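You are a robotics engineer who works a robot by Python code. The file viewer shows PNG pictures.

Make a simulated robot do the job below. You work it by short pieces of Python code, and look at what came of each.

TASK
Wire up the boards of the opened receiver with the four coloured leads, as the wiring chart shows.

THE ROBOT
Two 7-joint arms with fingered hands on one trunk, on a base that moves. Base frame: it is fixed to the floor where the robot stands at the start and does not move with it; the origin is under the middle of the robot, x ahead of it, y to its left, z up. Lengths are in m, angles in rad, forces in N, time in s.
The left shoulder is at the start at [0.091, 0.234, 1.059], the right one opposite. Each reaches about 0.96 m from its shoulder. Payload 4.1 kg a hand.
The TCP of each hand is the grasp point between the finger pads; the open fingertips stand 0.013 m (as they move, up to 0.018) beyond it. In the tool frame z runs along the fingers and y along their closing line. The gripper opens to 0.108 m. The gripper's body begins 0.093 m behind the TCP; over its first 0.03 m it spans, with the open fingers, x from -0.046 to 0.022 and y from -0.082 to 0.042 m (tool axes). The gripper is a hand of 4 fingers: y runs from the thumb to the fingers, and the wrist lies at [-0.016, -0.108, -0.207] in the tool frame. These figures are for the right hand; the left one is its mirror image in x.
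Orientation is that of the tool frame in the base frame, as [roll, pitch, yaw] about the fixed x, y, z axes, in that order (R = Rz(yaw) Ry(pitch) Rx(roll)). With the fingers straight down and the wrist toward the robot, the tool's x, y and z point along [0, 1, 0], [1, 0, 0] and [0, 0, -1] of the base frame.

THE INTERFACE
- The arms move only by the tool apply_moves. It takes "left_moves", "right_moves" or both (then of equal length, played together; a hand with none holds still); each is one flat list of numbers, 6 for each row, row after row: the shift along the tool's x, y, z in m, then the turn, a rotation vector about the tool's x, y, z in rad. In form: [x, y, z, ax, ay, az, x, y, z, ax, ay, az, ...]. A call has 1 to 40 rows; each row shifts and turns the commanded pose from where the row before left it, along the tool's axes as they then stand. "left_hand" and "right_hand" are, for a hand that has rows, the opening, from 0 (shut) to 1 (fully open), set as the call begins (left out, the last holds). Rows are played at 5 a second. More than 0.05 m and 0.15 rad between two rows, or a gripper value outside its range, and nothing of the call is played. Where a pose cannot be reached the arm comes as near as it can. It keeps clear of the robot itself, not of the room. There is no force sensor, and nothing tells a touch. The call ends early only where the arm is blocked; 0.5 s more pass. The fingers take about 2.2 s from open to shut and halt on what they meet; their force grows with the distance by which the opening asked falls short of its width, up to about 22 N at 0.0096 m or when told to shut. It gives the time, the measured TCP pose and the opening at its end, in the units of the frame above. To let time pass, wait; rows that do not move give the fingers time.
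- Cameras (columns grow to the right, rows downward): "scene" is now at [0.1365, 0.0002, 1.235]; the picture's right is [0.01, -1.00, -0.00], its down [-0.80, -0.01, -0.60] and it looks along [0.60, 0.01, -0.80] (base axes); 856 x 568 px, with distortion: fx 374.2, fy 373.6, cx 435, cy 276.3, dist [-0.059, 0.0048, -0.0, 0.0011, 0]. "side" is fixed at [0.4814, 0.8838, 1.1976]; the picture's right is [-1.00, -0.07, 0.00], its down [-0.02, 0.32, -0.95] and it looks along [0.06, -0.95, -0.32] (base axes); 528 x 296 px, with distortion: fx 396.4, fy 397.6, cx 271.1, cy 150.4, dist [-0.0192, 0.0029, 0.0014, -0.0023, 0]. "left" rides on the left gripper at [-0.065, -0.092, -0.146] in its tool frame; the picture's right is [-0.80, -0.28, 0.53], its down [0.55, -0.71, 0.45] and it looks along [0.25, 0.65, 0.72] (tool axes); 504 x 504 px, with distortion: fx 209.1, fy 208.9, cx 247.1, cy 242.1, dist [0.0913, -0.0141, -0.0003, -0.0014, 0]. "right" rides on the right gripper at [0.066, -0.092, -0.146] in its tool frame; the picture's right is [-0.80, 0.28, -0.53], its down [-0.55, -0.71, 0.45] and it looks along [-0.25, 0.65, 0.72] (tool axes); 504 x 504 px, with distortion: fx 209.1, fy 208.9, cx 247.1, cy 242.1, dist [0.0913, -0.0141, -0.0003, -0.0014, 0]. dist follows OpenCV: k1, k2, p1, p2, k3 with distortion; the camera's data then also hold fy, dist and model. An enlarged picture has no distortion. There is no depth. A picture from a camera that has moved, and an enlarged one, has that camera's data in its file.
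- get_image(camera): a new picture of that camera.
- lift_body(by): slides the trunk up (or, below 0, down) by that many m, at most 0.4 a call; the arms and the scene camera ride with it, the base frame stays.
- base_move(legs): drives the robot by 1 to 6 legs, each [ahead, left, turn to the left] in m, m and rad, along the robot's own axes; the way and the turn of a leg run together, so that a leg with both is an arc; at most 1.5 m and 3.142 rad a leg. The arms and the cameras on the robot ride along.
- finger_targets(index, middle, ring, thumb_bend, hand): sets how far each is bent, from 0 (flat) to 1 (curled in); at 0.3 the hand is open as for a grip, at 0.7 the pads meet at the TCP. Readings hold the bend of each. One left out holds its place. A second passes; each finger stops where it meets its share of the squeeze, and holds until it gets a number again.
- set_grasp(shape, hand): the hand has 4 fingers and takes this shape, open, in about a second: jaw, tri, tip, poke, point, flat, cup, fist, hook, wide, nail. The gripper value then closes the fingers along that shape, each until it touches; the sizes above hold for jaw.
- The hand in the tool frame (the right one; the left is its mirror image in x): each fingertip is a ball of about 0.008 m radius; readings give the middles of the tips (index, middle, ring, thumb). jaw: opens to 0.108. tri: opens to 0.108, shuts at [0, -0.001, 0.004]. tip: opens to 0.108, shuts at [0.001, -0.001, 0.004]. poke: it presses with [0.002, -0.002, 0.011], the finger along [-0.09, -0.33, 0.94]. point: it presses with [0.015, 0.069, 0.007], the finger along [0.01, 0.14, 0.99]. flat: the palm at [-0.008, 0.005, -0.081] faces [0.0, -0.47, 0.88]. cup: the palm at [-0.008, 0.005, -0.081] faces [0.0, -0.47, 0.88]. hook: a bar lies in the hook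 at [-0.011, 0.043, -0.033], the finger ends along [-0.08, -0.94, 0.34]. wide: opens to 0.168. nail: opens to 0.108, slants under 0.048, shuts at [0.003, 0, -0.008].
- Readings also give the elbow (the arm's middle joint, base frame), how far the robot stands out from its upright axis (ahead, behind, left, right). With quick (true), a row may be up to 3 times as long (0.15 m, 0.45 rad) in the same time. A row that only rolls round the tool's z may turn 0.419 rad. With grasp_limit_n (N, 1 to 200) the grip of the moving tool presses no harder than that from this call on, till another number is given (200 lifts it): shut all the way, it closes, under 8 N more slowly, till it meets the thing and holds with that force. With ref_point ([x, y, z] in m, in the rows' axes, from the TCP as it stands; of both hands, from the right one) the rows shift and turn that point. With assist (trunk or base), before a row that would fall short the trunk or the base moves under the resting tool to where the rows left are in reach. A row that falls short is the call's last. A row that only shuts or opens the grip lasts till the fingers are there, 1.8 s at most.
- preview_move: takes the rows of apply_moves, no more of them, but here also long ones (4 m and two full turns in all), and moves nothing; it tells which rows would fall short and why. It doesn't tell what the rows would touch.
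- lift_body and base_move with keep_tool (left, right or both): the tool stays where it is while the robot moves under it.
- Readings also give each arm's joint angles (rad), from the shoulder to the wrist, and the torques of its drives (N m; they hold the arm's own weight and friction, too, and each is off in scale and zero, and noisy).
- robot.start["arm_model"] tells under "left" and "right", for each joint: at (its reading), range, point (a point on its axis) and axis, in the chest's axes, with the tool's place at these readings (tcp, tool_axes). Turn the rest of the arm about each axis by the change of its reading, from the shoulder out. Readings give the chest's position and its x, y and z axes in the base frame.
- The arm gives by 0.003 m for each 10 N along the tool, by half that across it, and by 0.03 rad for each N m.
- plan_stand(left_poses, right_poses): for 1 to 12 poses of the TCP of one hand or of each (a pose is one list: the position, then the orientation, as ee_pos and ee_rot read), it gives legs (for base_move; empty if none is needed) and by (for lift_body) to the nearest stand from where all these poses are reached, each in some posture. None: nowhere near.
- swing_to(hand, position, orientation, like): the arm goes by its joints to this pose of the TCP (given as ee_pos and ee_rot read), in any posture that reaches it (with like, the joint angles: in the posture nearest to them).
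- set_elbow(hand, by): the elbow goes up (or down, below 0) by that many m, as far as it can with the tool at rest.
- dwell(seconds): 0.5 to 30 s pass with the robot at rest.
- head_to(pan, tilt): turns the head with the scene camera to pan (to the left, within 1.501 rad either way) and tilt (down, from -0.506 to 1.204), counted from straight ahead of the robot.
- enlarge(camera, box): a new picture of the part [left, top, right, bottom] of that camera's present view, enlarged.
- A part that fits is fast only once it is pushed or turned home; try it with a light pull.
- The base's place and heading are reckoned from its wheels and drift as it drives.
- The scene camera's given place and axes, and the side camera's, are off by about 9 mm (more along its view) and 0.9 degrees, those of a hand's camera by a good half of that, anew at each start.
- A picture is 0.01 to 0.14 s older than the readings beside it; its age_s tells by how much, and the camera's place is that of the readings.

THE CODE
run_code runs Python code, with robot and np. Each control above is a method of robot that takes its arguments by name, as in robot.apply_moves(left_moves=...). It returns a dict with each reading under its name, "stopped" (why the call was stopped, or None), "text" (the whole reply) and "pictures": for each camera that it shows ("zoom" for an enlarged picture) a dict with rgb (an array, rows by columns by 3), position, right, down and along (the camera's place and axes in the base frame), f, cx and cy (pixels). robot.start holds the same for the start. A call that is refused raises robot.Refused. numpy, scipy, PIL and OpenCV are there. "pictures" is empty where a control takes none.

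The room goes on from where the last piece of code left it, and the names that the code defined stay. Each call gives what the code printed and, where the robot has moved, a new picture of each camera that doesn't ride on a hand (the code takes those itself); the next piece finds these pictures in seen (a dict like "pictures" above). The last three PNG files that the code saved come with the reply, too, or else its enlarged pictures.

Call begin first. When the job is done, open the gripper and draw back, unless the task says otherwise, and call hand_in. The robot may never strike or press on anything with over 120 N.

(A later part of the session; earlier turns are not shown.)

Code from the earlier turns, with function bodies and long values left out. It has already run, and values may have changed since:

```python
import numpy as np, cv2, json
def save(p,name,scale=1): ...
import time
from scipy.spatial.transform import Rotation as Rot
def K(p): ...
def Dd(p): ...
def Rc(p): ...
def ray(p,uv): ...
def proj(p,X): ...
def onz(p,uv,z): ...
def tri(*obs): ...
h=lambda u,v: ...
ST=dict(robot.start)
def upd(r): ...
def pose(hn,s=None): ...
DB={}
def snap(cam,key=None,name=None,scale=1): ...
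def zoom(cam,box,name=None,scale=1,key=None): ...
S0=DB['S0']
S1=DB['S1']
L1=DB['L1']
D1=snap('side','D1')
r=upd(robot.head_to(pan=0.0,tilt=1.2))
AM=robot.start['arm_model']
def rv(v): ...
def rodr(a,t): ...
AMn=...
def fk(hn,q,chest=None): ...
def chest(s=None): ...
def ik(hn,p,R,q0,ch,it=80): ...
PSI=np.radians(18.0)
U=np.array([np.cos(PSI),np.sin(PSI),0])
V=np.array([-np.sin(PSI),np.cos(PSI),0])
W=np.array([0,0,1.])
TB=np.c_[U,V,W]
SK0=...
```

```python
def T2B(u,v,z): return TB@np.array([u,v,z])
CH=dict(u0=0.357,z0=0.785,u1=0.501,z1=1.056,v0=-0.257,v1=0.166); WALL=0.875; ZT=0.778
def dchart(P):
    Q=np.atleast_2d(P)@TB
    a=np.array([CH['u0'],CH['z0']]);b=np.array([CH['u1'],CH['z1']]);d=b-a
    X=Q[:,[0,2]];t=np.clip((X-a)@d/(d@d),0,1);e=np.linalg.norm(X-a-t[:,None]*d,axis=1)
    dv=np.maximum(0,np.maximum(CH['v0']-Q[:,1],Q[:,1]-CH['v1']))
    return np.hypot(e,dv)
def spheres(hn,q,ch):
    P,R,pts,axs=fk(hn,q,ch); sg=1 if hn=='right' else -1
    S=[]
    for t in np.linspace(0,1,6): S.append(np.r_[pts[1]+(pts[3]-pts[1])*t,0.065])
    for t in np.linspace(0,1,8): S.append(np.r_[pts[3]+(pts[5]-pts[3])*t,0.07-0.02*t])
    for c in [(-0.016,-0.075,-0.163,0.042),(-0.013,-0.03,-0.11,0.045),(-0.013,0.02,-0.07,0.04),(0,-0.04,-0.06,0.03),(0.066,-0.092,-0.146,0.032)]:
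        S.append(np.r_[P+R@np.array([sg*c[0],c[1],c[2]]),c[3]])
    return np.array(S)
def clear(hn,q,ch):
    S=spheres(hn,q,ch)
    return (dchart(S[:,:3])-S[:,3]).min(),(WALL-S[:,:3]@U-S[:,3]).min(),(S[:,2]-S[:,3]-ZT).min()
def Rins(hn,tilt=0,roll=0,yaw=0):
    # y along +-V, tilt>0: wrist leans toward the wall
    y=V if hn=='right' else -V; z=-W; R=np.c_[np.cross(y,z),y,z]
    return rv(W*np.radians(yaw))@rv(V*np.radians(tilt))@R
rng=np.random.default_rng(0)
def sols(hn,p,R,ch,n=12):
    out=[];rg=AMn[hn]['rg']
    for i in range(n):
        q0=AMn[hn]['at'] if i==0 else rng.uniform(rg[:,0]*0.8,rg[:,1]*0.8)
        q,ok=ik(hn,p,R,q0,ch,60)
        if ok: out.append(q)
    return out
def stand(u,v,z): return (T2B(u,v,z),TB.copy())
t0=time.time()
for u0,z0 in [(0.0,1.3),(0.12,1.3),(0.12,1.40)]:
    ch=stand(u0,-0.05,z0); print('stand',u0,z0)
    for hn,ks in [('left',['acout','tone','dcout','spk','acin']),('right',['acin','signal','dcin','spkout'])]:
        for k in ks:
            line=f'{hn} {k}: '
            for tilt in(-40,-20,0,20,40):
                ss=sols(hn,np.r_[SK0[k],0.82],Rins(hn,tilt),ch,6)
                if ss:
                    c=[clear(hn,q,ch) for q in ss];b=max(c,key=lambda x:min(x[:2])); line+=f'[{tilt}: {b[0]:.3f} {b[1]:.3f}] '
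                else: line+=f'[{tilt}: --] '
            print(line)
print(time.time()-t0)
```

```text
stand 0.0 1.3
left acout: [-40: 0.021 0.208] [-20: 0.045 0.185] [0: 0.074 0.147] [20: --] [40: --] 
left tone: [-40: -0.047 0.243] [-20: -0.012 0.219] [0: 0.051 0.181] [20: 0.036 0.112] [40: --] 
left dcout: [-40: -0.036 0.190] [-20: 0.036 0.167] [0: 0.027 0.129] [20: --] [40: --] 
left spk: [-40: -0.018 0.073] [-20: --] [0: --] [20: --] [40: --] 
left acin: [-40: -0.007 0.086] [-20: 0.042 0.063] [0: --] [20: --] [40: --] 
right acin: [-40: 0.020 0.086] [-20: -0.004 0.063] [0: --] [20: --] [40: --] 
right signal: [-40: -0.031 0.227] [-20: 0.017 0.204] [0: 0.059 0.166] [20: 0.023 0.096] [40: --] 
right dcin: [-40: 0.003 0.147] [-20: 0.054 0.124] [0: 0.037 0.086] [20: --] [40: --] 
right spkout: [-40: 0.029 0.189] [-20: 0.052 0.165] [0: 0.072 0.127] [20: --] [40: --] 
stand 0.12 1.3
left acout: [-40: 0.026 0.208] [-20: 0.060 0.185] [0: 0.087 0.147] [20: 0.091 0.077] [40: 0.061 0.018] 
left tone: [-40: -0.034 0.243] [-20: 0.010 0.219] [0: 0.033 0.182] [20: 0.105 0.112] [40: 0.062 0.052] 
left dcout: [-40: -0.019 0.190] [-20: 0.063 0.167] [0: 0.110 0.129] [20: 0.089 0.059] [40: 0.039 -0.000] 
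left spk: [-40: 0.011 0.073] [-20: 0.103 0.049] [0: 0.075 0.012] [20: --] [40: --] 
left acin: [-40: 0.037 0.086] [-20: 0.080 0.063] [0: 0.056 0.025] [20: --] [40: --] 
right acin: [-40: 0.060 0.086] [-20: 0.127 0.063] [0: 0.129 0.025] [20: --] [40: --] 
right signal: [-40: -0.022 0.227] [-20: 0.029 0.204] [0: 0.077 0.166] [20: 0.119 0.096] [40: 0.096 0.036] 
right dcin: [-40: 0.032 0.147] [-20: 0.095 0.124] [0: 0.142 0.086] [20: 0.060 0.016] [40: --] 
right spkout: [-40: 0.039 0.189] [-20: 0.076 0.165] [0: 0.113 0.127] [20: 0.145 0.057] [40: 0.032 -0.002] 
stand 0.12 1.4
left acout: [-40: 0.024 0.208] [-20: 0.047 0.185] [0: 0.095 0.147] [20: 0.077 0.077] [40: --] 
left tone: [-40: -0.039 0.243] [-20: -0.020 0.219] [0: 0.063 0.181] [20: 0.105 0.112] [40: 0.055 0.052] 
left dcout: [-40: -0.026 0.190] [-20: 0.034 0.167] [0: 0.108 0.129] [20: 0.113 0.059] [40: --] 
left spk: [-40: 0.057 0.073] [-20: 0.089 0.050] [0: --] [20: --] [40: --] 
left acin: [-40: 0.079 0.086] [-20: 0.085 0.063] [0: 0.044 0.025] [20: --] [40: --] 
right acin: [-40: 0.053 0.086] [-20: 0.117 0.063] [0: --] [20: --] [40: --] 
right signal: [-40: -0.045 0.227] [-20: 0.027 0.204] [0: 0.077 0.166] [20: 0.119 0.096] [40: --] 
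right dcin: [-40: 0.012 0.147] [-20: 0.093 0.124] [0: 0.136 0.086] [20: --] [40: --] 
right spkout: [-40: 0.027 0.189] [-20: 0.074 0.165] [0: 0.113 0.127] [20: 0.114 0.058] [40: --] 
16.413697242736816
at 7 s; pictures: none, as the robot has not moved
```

```python
from scipy.spatial.transform import Slerp
def mkrows(P0,R0,wps,step,astep):
    # wps: list of (P,R); returns list of poses
    out=[]
    for P1,R1 in wps:
        w=Rot.from_matrix(R0.T@R1).as_rotvec()
        n=max(1,int(np.ceil(max(np.linalg.norm(P1-P0)/step,np.linalg.norm(w)/astep)-1e-9)))
        for i in range(1,n+1): out.append((P0+(P1-P0)*i/n,R0@rv(w*i/n)))
        P0,R0=P1,R1
    return out
def torows(P0,R0,poses):
    rows=[]
    for P,R in poses:
        rows+=list(R0.T@(P-P0))+list(Rot.from_matrix(R0.T@R).as_rotvec()); P0,R0=P,R
    return [float(x) for x in rows]
def interp(P0,R0,P1,R1,n):
    w=Rot.from_matrix(R0.T@R1).as_rotvec()
    return [(P0+(P1-P0)*i/n,R0@rv(w*i/n)) for i in range(1,n+1)]
def perr(hn,P,R):
    p,r=pose(hn); return (p-P)@TB*1000,np.degrees(Rot.from_matrix(r@R.T).as_rotvec()@TB)
def go(tg,step=0.03,astep=0.12,verbose=True,**kw):
    # tg: dict hand->(P,R)
    n=1;cur={}
    for hn,(P,R) in tg.items():
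        p,r=pose(hn);cur[hn]=(p,r)
        n=max(n,int(np.ceil(max(np.linalg.norm(P-p)/step,Rot.from_matrix(r.T@R).magnitude()/astep))))
    rows={hn:torows(*cur[hn],interp(*cur[hn],P,R,n)) for hn,(P,R) in tg.items()}
    for i in range(0,n,40):
        r=upd(robot.apply_moves(**{hn+'_moves':rw[i*6:(i+40)*6] for hn,rw in rows.items()},**kw))
        if r['stopped']: break
    if verbose:
        for hn,(P,R) in tg.items():
            e=perr(hn,P,R); print(hn,'err mm',e[0].round(1),'deg',e[1].round(2),'clear',np.round(clear(hn,ST[hn+'_joint angles'],chest()),3),'q',ST[hn+'_joint angles'],'chz',ST['chest position'][2])
    return r
def prev(tg):
    kw={}
    for hn,(P,R) in tg.items():
        p,r=pose(hn); kw[hn+'_moves']=torows(p,r,[(P,R)])
    r=robot.preview_move(**kw); print(r['text']); return r
p,R=pose('right')
Pt=np.array([0.42,-0.36,1.15]); Rt=rv(W*np.radians(115))@R
r=prev({'right':(Pt,Rt)}); print(r.keys())
```

```text
right hand would fall short: row 1 (row 1: joint 7 at its end (1 is at the shoulder); short by 0.194 m and 1.518 rad; another posture of the arm reaches the last pose; with assist the robot looks for a place from which the rows are in reach)
right fingertips at the last pose, as now bent (base frame): [[0.385, -0.309, 1.146], [0.402, -0.3, 1.146], [0.418, -0.292, 1.15], [0.451, -0.412, 1.149]]
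dict_keys(['stopped', 'text', 'right hand would fall short', 'right fingertips at the last pose, as now bent (base frame)', 'pictures'])
at 7 s; pictures: scene, side
```

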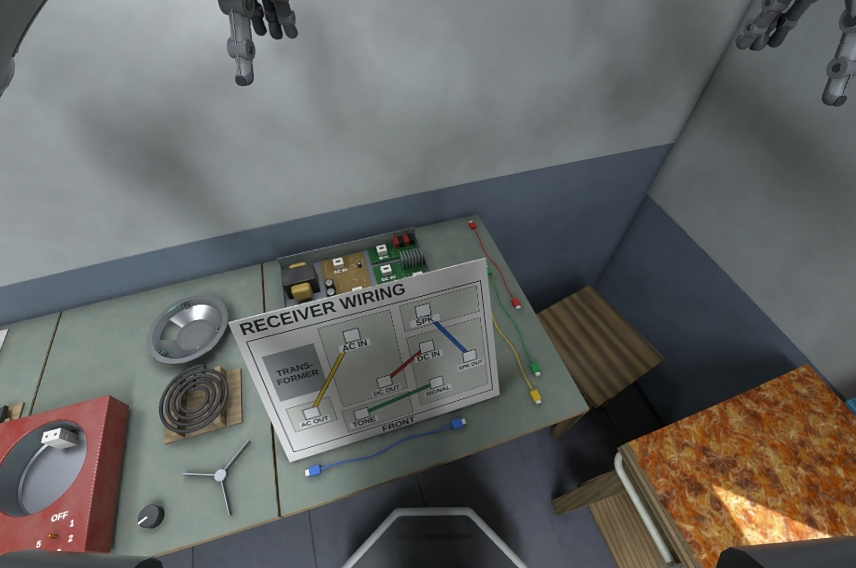

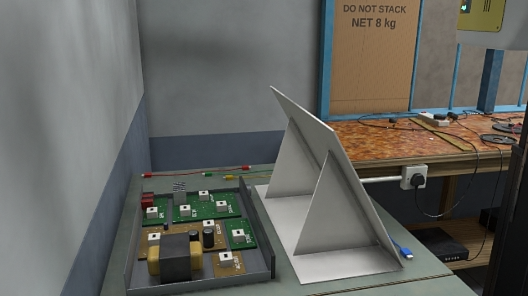

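```python
def margin(hn,q):
    rg=AMn[hn]['rg']; return np.minimum(q-rg[:,0],rg[:,1]-q).min()
def show(hn,p,R,ch,n=16,top=6):
    ss=sols(hn,p,R,ch,n); ss.sort(key=lambda q:-margin(hn,q))
    for q in ss[:top]: print('  ',q.round(2),'m %.2f'%margin(hn,q),np.round(clear(hn,q,ch),3),'elb',(fk(hn,q,ch)[2][3]@TB).round(2))
ch=stand(0.14,-0.10,1.33)
for hn,k,t in [('right','signal',10),('right','spkout',-10),('right','acin',-20),('left','tone',15),('left','spk',-20)]:
    print(hn,k,t); show(hn,np.r_[SK0[k],0.82],Rins(hn,t),ch)
print('pick y far');show('right',T2B(0.60,-0.32,0.79),Rins('right'),ch)
print('pick y near');show('right',T2B(0.33,-0.33,0.79),Rins('right'),ch)
print('air R');show('right',T2B(0.55,-0.15,1.3),Rins('right'),ch)
print('air L');show('left',T2B(0.55,-0.1,1.15),Rins('left'),ch)
```

```text
right signal 10
   [ 0.59  0.46 -0.89  1.65  1.25 -1.19 -0.6 ] m 0.82 [0.056 0.13  0.069] elb [ 0.45 -0.46  1.05]
   [ 0.55  0.37 -0.66  1.24 -1.87  1.28  2.09] m 0.73 [0.044 0.13  0.069] elb [ 0.44 -0.44  1.04]
   [ 0.52  0.38 -0.76  1.64  1.16 -1.31 -0.65] m 0.70 [0.043 0.13  0.069] elb [ 0.43 -0.44  1.03]
   [ 1.34  0.55 -2.23  1.46  0.04  0.32  1.3 ] m 0.34 [0.096 0.13  0.069] elb [ 0.59 -0.43  1.27]
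   [ 1.39  0.52 -2.31  1.52  0.31  0.29  1.08] m 0.26 [0.096 0.13  0.069] elb [ 0.6  -0.42  1.28]
   [ 1.42  0.51 -2.34  1.55  0.47  0.28  0.95] m 0.22 [0.096 0.13  0.069] elb [ 0.6  -0.41  1.29]
right spkout -10
   [ 0.94  0.79 -1.54  1.43 -1.3   0.44  1.96] m 1.02 [0.098 0.153 0.071] elb [ 0.51 -0.54  1.19]
   [ 0.53  0.65 -0.96  1.8   1.04 -0.92 -0.68] m 0.71 [0.084 0.153 0.071] elb [ 0.42 -0.53  1.07]
   [ 0.29  0.23 -0.18  1.45 -2.26  1.39  1.72] m 0.60 [0.041 0.153 0.071] elb [ 0.35 -0.41  0.98]
   [ 0.25  0.16 -0.34  1.75  0.75 -1.47 -1.1 ] m 0.53 [0.026 0.153 0.071] elb [ 0.34 -0.38  0.97]
   [ 0.26 -0.12  0.25  1.51 -2.64  1.65  1.42] m 0.22 [-0.024  0.153  0.071] elb [ 0.33 -0.29  0.97]
   [ 1.56  0.49 -2.43  1.43 -2.1  -0.29 -2.82] m 0.14 [0.098 0.153 0.071] elb [ 0.61 -0.39  1.34]
right acin -20
   [ 1.22  0.33 -1.9   1.29  0.72 -0.2   0.25] m 0.67 [0.096 0.063 0.068] elb [ 0.58 -0.36  1.21]
   [ 0.75  0.16 -0.75  0.94 -2.06  0.8   1.91] m 0.56 [-0.007  0.063  0.068] elb [ 0.5  -0.34  1.07]
   [ 0.72  0.13 -0.67  0.95 -2.13  0.85  1.88] m 0.53 [-0.016  0.063  0.068] elb [ 0.49 -0.34  1.06]
   [ 1.29  0.3  -2.07  1.11 -0.11  0.03  1.21] m 0.49 [0.105 0.063 0.068] elb [ 0.59 -0.34  1.22]
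   [ 0.65  0.09 -0.8   1.28  0.73 -0.94 -0.84] m 0.49 [-0.031  0.063  0.068] elb [ 0.46 -0.32  1.04]
   [ 1.29  0.3  -2.08  1.14  0.    0.01  1.1 ] m 0.49 [0.106 0.063 0.068] elb [ 0.59 -0.34  1.22]
left tone 15
   [ 0.6   0.69 -0.93  1.69  1.5  -1.15 -0.7 ] m 0.82 [0.034 0.129 0.066] elb [0.44 0.34 1.09]
   [ 0.73  0.77 -1.14  1.7   1.62 -0.98 -0.7 ] m 0.82 [0.053 0.129 0.066] elb [0.47 0.35 1.14]
   [ 0.38  0.41 -0.5   1.67  1.21 -1.55 -0.79] m 0.45 [-0.008  0.129  0.066] elb [0.38 0.27 1.01]
   [ 0.39  0.36 -0.32  1.27 -1.99  1.58  1.94] m 0.43 [-0.013  0.129  0.066] elb [0.39 0.25 1.01]
   [ 1.29  0.73 -2.24  1.47 -0.05  0.49  1.28] m 0.32 [0.093 0.129 0.066] elb [0.57 0.3  1.27]
   [ 0.32  0.23 -0.29  1.65  1.03 -1.75 -0.89] m 0.26 [-0.045  0.128  0.066] elb [0.36 0.21 0.99]
left spk -20
code6:30: RuntimeWarning: divide by zero encountered in scalar divide
  dq*=min(1,0.4/np.abs(dq).max())
   [ 1.1   0.49 -1.67  1.4   1.   -0.32 -0.24] m 0.89 [0.074 0.049 0.068] elb [0.56 0.23 1.19]
   [ 0.99  0.48 -1.49  1.4   1.03 -0.45 -0.42] m 0.88 [0.046 0.049 0.068] elb [0.55 0.23 1.16]
   [ 0.97  0.48 -1.45  1.4   1.03 -0.48 -0.44] m 0.88 [0.041 0.049 0.068] elb [0.54 0.23 1.15]
   [ 1.05  0.46 -1.56  1.01 -1.18  0.38  1.8 ] m 0.86 [0.058 0.049 0.068] elb [0.56 0.22 1.17]
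   [ 1.12  0.46 -1.74  1.04 -0.92  0.28  1.68] m 0.83 [0.077 0.049 0.068] elb [0.57 0.22 1.19]
   [ 0.67  0.29 -0.88  1.38  0.89 -0.88 -0.84] m 0.70 [-0.053  0.049  0.068] elb [0.47 0.2  1.05]
pick y far
   [ 0.31  0.81 -0.7   1.45 -1.6   1.05  1.75] m 0.96 [0.145 0.209 0.042] elb [ 0.34 -0.6   1.08]
   [ 0.29  0.79 -0.65  1.45 -1.63  1.08  1.75] m 0.92 [0.145 0.209 0.042] elb [ 0.34 -0.59  1.07]
   [ 0.94  1.03 -1.87  1.56 -0.61  0.37  1.31] m 0.70 [0.145 0.209 0.042] elb [ 0.46 -0.61  1.23]
   [ 0.21  0.74 -0.6   1.86  1.25 -1.19 -0.98] m 0.66 [0.145 0.209 0.042] elb [ 0.31 -0.58  1.05]
   [ 0.27  0.81 -0.7   1.86  1.3  -1.09 -0.95] m 0.65 [0.145 0.209 0.042] elb [ 0.33 -0.6   1.07]
   [ 0.14  0.6  -0.42  1.85  1.16 -1.36 -1.05] m 0.65 [0.145 0.209 0.042] elb [ 0.29 -0.54  1.01]
pick y near
   [-0.38  0.96 -0.5   2.02 -1.86  0.9   1.8 ] m 0.49 [0.031 0.479 0.042] elb [ 0.11 -0.64  1.11]
   [-0.55  0.54 -0.08  2.03 -2.03  1.36  1.58] m 0.49 [0.031 0.479 0.042] elb [ 0.03 -0.52  1.04]
   [-0.19  1.13 -0.8   2.03 -1.81  0.66  1.91] m 0.49 [0.031 0.479 0.042] elb [ 0.17 -0.68  1.15]
   [ 0.66  1.25 -2.1   2.09 -0.78 -0.17  1.12] m 0.42 [0.031 0.447 0.042] elb [ 0.36 -0.68  1.23]
   [-0.6   0.28 -0.13  2.36  0.85 -1.62 -1.37] m 0.15 [0.031 0.479 0.042] elb [ 0.   -0.42  1.01]
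   [-0.58  0.55 -0.3   2.37  0.91 -1.37 -1.19] m 0.15 [0.031 0.479 0.042] elb [ 0.02 -0.52  1.04]
air R
   [ 2.09  1.22 -1.83  2.1  -0.69  0.73  2.46] m 0.41 [0.278 0.259 0.519] elb [ 0.45 -0.57  1.56]
   [ 2.42  1.15 -2.3   2.17 -0.29  0.57  2.05] m 0.27 [0.278 0.259 0.524] elb [ 0.41 -0.53  1.63]
   [ 2.29  1.22 -1.77  2.37  2.39 -0.61 -0.31] m 0.15 [0.278 0.259 0.522] elb [ 0.42 -0.55  1.61]
   [ 1.07  0.44 -0.13  2.39  1.77 -1.98  0.33] m 0.03 [0.17  0.232 0.36 ] elb [ 0.57 -0.43  1.21]
   [ 1.3   0.92 -0.67  2.01 -1.26  1.4   2.97] m 0.03 [0.278 0.259 0.499] elb [ 0.55 -0.55  1.35]
air L
   [ 2.11  0.88 -2.29  2.22 -0.33  0.14  1.98] m 0.28 [0.132 0.259 0.402] elb [0.52 0.27 1.57]
   [ 2.41  0.63 -2.29  2.15 -2.54 -0.21 -1.73] m 0.28 [0.132 0.259 0.402] elb [0.48 0.15 1.65]
   [ 2.36  0.72 -2.21  2.38  2.59  0.02 -0.6 ] m 0.14 [0.132 0.259 0.402] elb [0.49 0.18 1.64]
   [ 0.78  0.32 -0.34  2.06 -1.88  1.86  2.87] m 0.13 [-0.008  0.259  0.25 ] elb [0.51 0.21 1.1 ]
   [ 2.37  0.72 -2.24  2.4   2.42  0.05 -0.44] m 0.11 [0.132 0.259 0.402] elb [0.49 0.18 1.64]
   [ 1.59  0.96 -1.5   2.08 -1.33  0.7   2.9 ] m 0.10 [0.132 0.257 0.402] elb [0.55 0.33 1.42]
at 7 s; pictures: none, as the robot has not moved
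```

```python
print('room corner',tri((S0,(702,107)),(S1,(654,187)))[0]@TB)
def eul(R): return [float(x) for x in Rot.from_matrix(R).as_euler('xyz')]
Pt=T2B(0.42,-0.36,1.22); Rt=Rins('right',0,yaw=0)
show('right',Pt,Rt,chest())
q,ok=ik('right',Pt,Rt,[0.9,0.9,-0.7,2.2,1.7,-1.5,0.0],chest()); print(q,ok)
```

```text
room corner [ 0.869  -1.0677  0.7034]
   [ 1.65  1.35 -1.72  1.76 -0.64  1.14  1.68] m 0.76 [0.217 0.389 0.472] elb [ 0.13 -0.6   1.47]
   [ 1.31  1.3  -1.23  1.72 -0.84  1.3   1.86] m 0.70 [0.217 0.389 0.472] elb [ 0.14 -0.61  1.4 ]
   [ 1.78  1.34 -1.9   1.77 -0.56  1.09  1.61] m 0.67 [0.217 0.389 0.472] elb [ 0.13 -0.59  1.49]
   [ 0.83  0.85 -0.16  2.04  1.95 -1.87 -0.59] m 0.13 [0.217 0.389 0.367] elb [ 0.18 -0.57  1.21]
   [ 0.86  0.84 -0.29  1.65 -1.34  1.88  2.16] m 0.13 [0.217 0.389 0.372] elb [ 0.2  -0.56  1.22]
   [ 2.16 -0.16  2.33  1.66 -1.7  -1.97 -2.79] m 0.04 [0.217 0.389 0.472] elb [ 0.37 -0.15  1.5 ]
[ 0.9277  1.0731 -0.4134  2.0416  2.0608 -1.617  -0.6973] True
at 7 s; pictures: none, as the robot has not moved
```

```python
q,ok=ik('right',Pt,Rt,[1.2,1.2,-1.0,2.1,2.1,-1.3,-0.9],chest()); print(q,ok)
r=upd(robot.swing_to(hand='right',position=[float(x) for x in Pt],orientation=eul(Rt),like=[float(x) for x in q])); print(r['text'])
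snap('right','R2','r.png',2);
```

```text
[ 1.244   1.3032 -0.9056  2.036   2.243  -1.3143 -0.8805] True
t: 12.9
left_ee_pos: [0.573, 0.1736, 1.3717]
left_ee_rot: [-3.139, -0.002, 1.571]
left_finger_gap: 0.1079
left_shape: jaw
left_bend: [0.3, 0.3, 0.3, 0.3]
left_fingertips: [[-0.0094, 0.0612, 0.0037], [0.0103, 0.0621, 0.0039], [0.0281, 0.0622, 0.0], [0.0068, -0.061, 0.0019]]
left_joint angles: [1.281, 0.925, -0.518, 2.25, 1.236, -2.03, 1.304]
left_joint torques: [17.7, 6.49, 7.54, -3.0, -0.92, 0.42, 0.1]
left_elbow: [0.4056, 0.4553, 1.3692]
right_ee_pos: [0.5102, -0.2122, 1.2206]
right_ee_rot: [-3.138, 0.001, -2.826]
right_finger_gap: 0.1078
right_shape: jaw
right_bend: [0.3, 0.3, 0.3, 0.3]
right_fingertips: [[0.0086, 0.061, 0.0037], [-0.0099, 0.061, 0.0038], [-0.0278, 0.0618, -0.0001], [-0.0069, -0.061, 0.0017]]
right_joint angles: [1.176, 1.288, -0.84, 2.059, 2.203, -1.328, -0.857]
right_joint torques: [19.52, 8.1, 9.52, -2.05, -0.03, 0.47, 0.09]
right_elbow: [0.3113, -0.5468, 1.3929]
trunk travel left (down, up): [-0.85, 0.09]
robot x, y, heading: [0.0034, 0.0011, 0.001]
stands out: [0.655, 0.289, 0.536, 0.623]
chest position: [0.0054, -0.0002, 1.3545]
chest axes: [[1.0, 0.0, -0.004], [0.0, 1.0, 0.0004], [0.004, -0.0004, 1.0]]
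head pan, tilt: [0.002, 0.899]
at 13 s; pictures: scene, side, r.png
```

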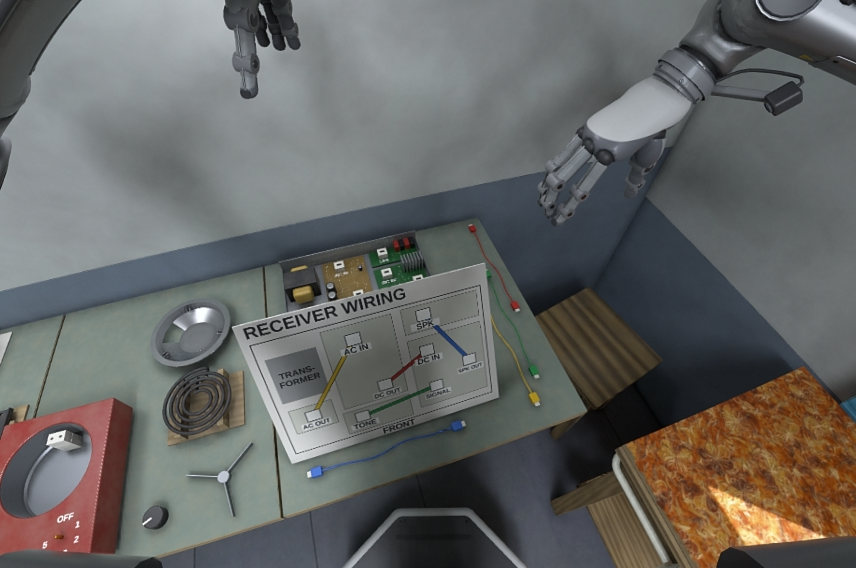

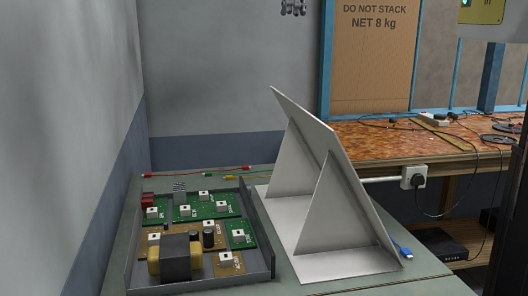

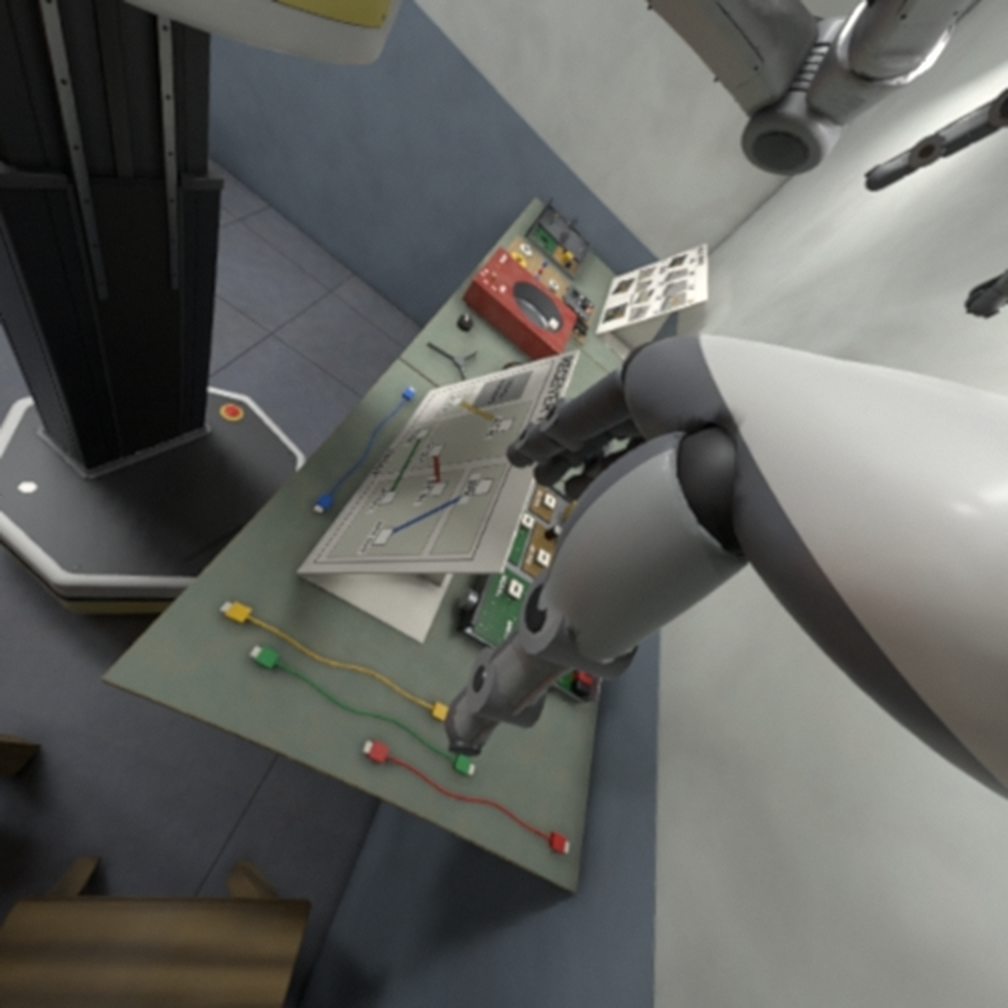

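```python
R2=DB['R2']
for uv in [(580,403),(585,492),(480,395),(300,455),(205,478)]: print(uv,onz(S0,uv,0)@TB)
for uv in [(92,858),(238,865),(38,745)]: print(uv,onz(R2,h(*uv),0)@TB)
for uv in [(55,580),(190,582),(0,520),(300,465),(245,393)]: print('base',uv,onz(R2,h(*uv),0.3))
print('col',onz(R2,h(88,474),0.3),onz(R2,h(207,430),0.3))
S=snap('scene','S3')
print('cart',tri((S,(617,450)),(S0,(703,387)))[0]@TB)
a=zoom('scene',[270,380,700,560],'a.png',1.5)
```

```text
(580, 403) [ 0.3687 -0.6194  0.    ]
(585, 492) [ 0.1277 -0.5007 -0.    ]
(480, 395) [ 0.4956 -0.3116  0.    ]
(300, 455) [0.4791 0.288  0.    ]
(205, 478) [0.4913 0.5773 0.    ]
(92, 858) [ 0.3505 -0.6068  0.    ]
(238, 865) [ 0.6051 -0.5598  0.    ]
(38, 745) [ 0.1404 -0.4873  0.    ]
base (55, 580) [ 0.1062 -0.2567  0.3   ]
base (190, 582) [ 0.236  -0.1247  0.3   ]
base (0, 520) [-0.0328 -0.2486  0.3   ]
base (300, 465) [0.1291 0.2197 0.3   ]
base (245, 393) [-0.1077  0.2488  0.3   ]
col [-0.0546 -0.1142  0.3   ] [-0.0518  0.1111  0.3   ]
cart [ 0.1921 -0.4601  0.728 ]
at 13 s; pictures: a.png
```

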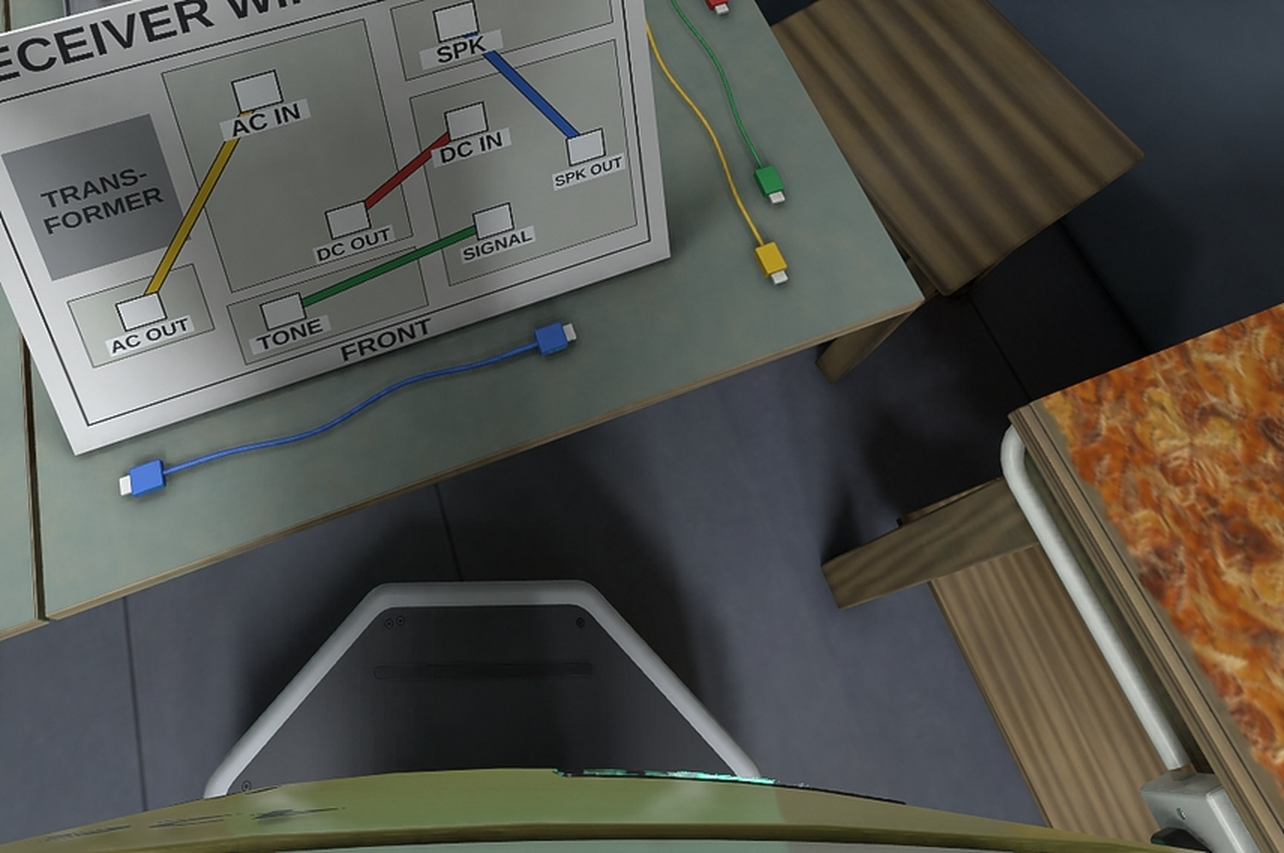

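```python
Rl=rv(W*(-PSI))@Rins('left'); Pl=np.array([0.45,0.2,1.28])
prev({'left':(Pl,Rl)})
go({'left':(Pl,Rl)})
```

```text
every row is in reach
left fingertips at the last pose, as now bent (base frame): [[0.44, 0.14, 1.277], [0.459, 0.139, 1.277], [0.477, 0.139, 1.281], [0.456, 0.262, 1.279]]
left err mm [-1.4  0.5 -0.4] deg [-0.05 -0.04 -0.06] clear [0.256 0.292 0.458] q [0.871, 1.162, -0.197, 2.321, 2.049, -1.522, -0.209] chz 1.3477
at 16 s; pictures: scene, side
```

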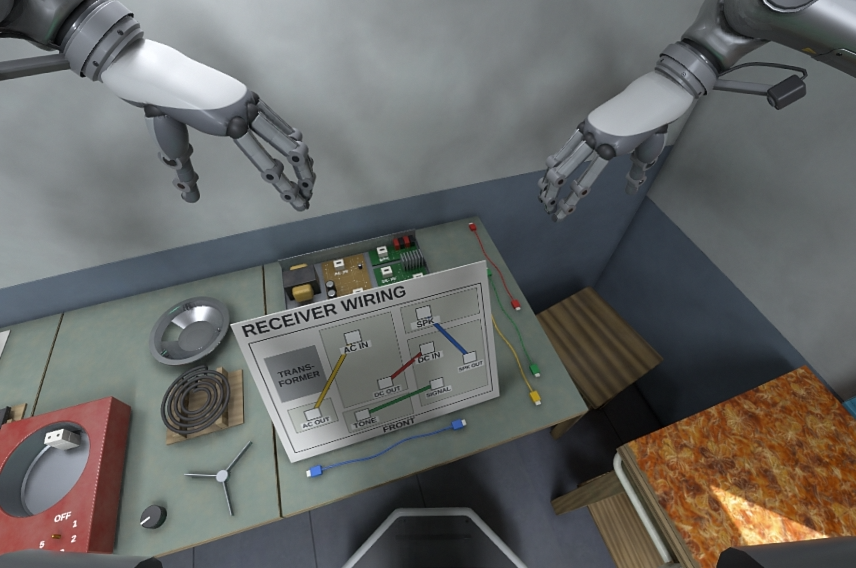

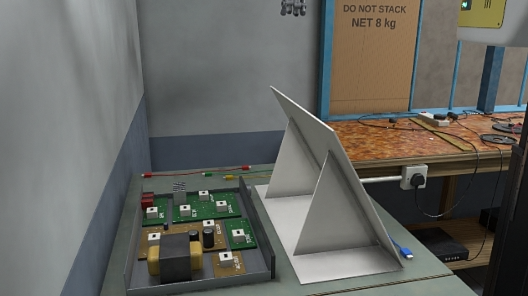

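```python
r=upd(robot.base_move(legs=[[0,0,float(PSI)],[0.16,-0.06,0]])); print(r['text'])
print(np.r_[ST['robot x, y, heading'][:2],0]@TB)
snap('right','R3','r.png',2);snap('left','L3','l.png',2);
```

```text
t: 19.5
left_ee_pos: [0.5388, 0.3207, 1.2797]
left_ee_rot: [3.138, 0.0, 0.314]
left_finger_gap: 0.1079
left_shape: jaw
left_bend: [0.3, 0.3, 0.3, 0.3]
left_fingertips: [[-0.0094, 0.0612, 0.0037], [0.0103, 0.0621, 0.0039], [0.0281, 0.0622, 0.0], [0.0068, -0.061, 0.0019]]
left_joint angles: [0.869, 1.162, -0.194, 2.32, 2.049, -1.52, -0.211]
left_joint torques: [12.98, 9.71, 8.94, -3.5, -0.32, 0.7, 0.06]
left_elbow: [0.2854, 0.6086, 1.3076]
right_ee_pos: [0.7243, -0.0511, 1.2195]
right_ee_rot: [3.141, -0.001, -2.512]
right_finger_gap: 0.1078
right_shape: jaw
right_bend: [0.3, 0.3, 0.3, 0.3]
right_fingertips: [[0.0086, 0.061, 0.0037], [-0.0099, 0.061, 0.0038], [-0.0278, 0.0618, -0.0001], [-0.0069, -0.061, 0.0017]]
right_joint angles: [1.189, 1.286, -0.84, 2.051, 2.215, -1.335, -0.857]
right_joint torques: [20.18, 8.04, 9.75, -1.72, 0.1, 0.55, 0.11]
right_elbow: [0.6364, -0.4306, 1.3876]
trunk travel left (down, up): [-0.854, 0.086]
robot x, y, heading: [0.1735, -0.0071, 0.314]
stands out: [0.618, 0.289, 0.633, 0.622]
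chest position: [0.1782, -0.0059, 1.3467]
chest axes: [[0.9512, 0.3086, -0.0051], [-0.3087, 0.9512, 0.0004], [0.0049, 0.0012, 1.0]]
head pan, tilt: [0.002, 0.899]
[ 0.1628 -0.0604  0.    ]
at 20 s; pictures: scene, side, r.png, l.png
```

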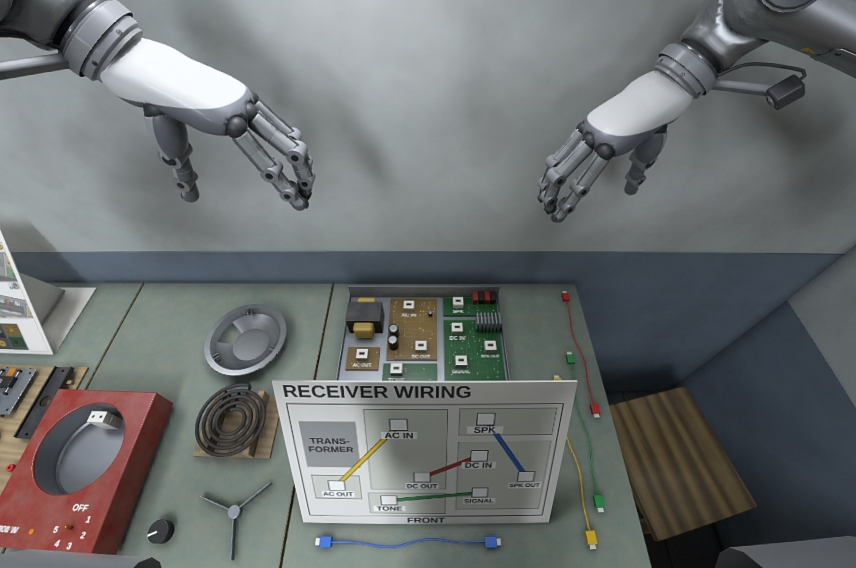

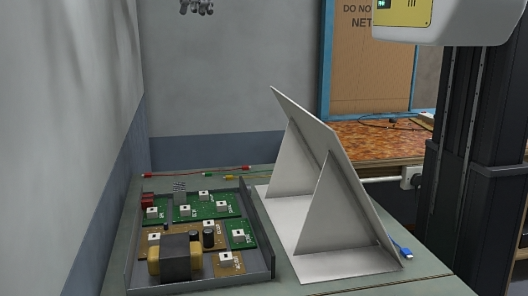

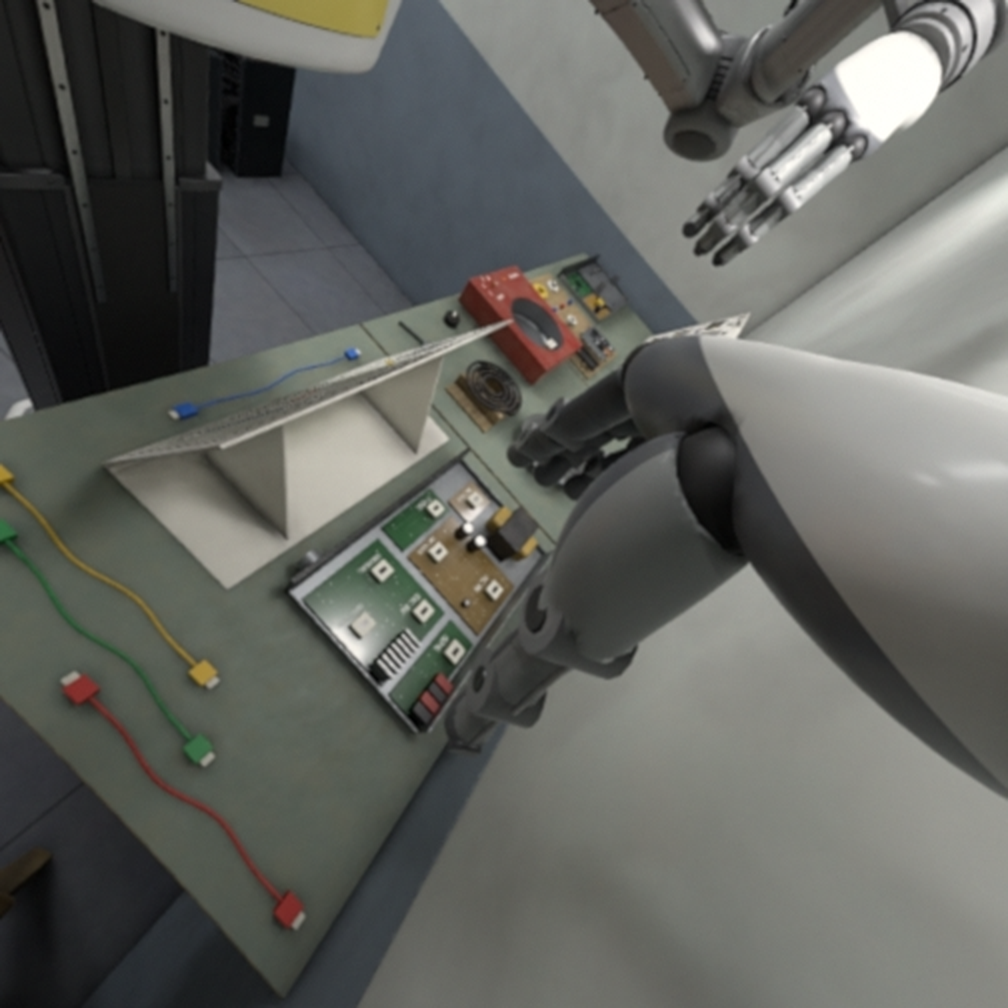

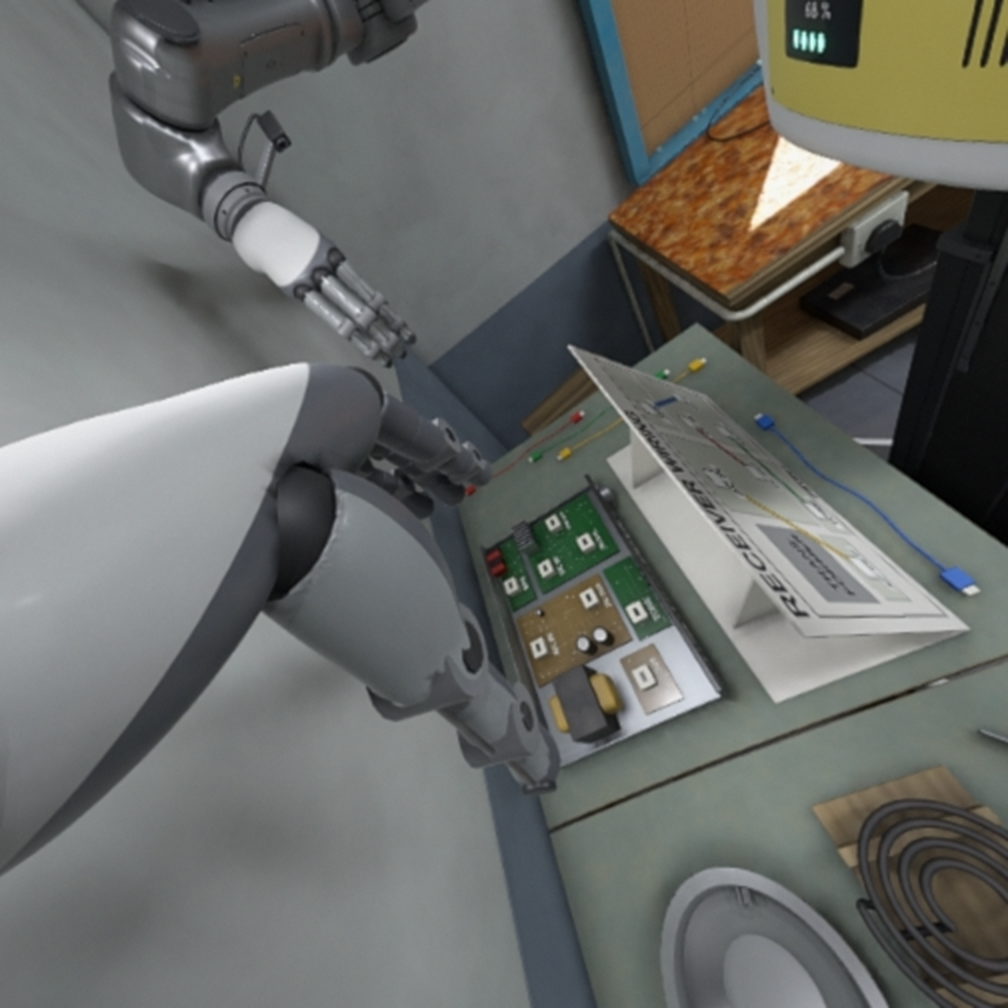

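```python
a=zoom('scene',[335,280,515,390],'a.png',1.5,key='SZ4')
print(upd(robot.set_grasp(shape='tip',hand='left'))['left_fingertips'])
print(upd(robot.set_grasp(shape='nail',hand='right'))['right_fingertips'])
r=upd(robot.apply_moves(left_moves=[0]*6,right_moves=[0]*6,left_hand=0.2,right_hand=0.2))
for k in ['left_fingertips','right_fingertips','left_bend','right_bend','left_finger_gap','right_finger_gap']: print(k,r[k])
b=zoom('scene',[60,20,340,240],'b.png',1.3)
c=zoom('scene',[520,60,760,240],'c.png',1.3)
```

```text
[[-0.0022, 0.0615, 0.0028], [0.0098, -0.0035, -0.0461], [0.0271, -0.0083, -0.0553], [0.0068, -0.061, 0.0019]]
[[0.0005, 0.0602, 0.0038], [-0.0099, -0.0038, -0.044], [-0.0281, -0.0074, -0.0553], [-0.0069, -0.061, 0.0017]]
left_fingertips [[-0.0004, 0.0178, 0.0042], [0.0094, -0.0044, -0.0509], [0.0274, -0.0077, -0.0595], [0.001, -0.02, 0.0029]]
right_fingertips [[0.0019, 0.0185, -0.0074], [-0.0097, -0.004, -0.0509], [-0.027, -0.0073, -0.0603], [0.0, -0.0194, -0.0081]]
left_bend [0.62, 0.93, 0.95, 0.63]
right_bend [0.7, 0.93, 0.95, 0.29]
left_finger_gap 0.0208
right_finger_gap 0.0216
at 24 s; pictures: scene, side, a.png, b.png, c.png
```

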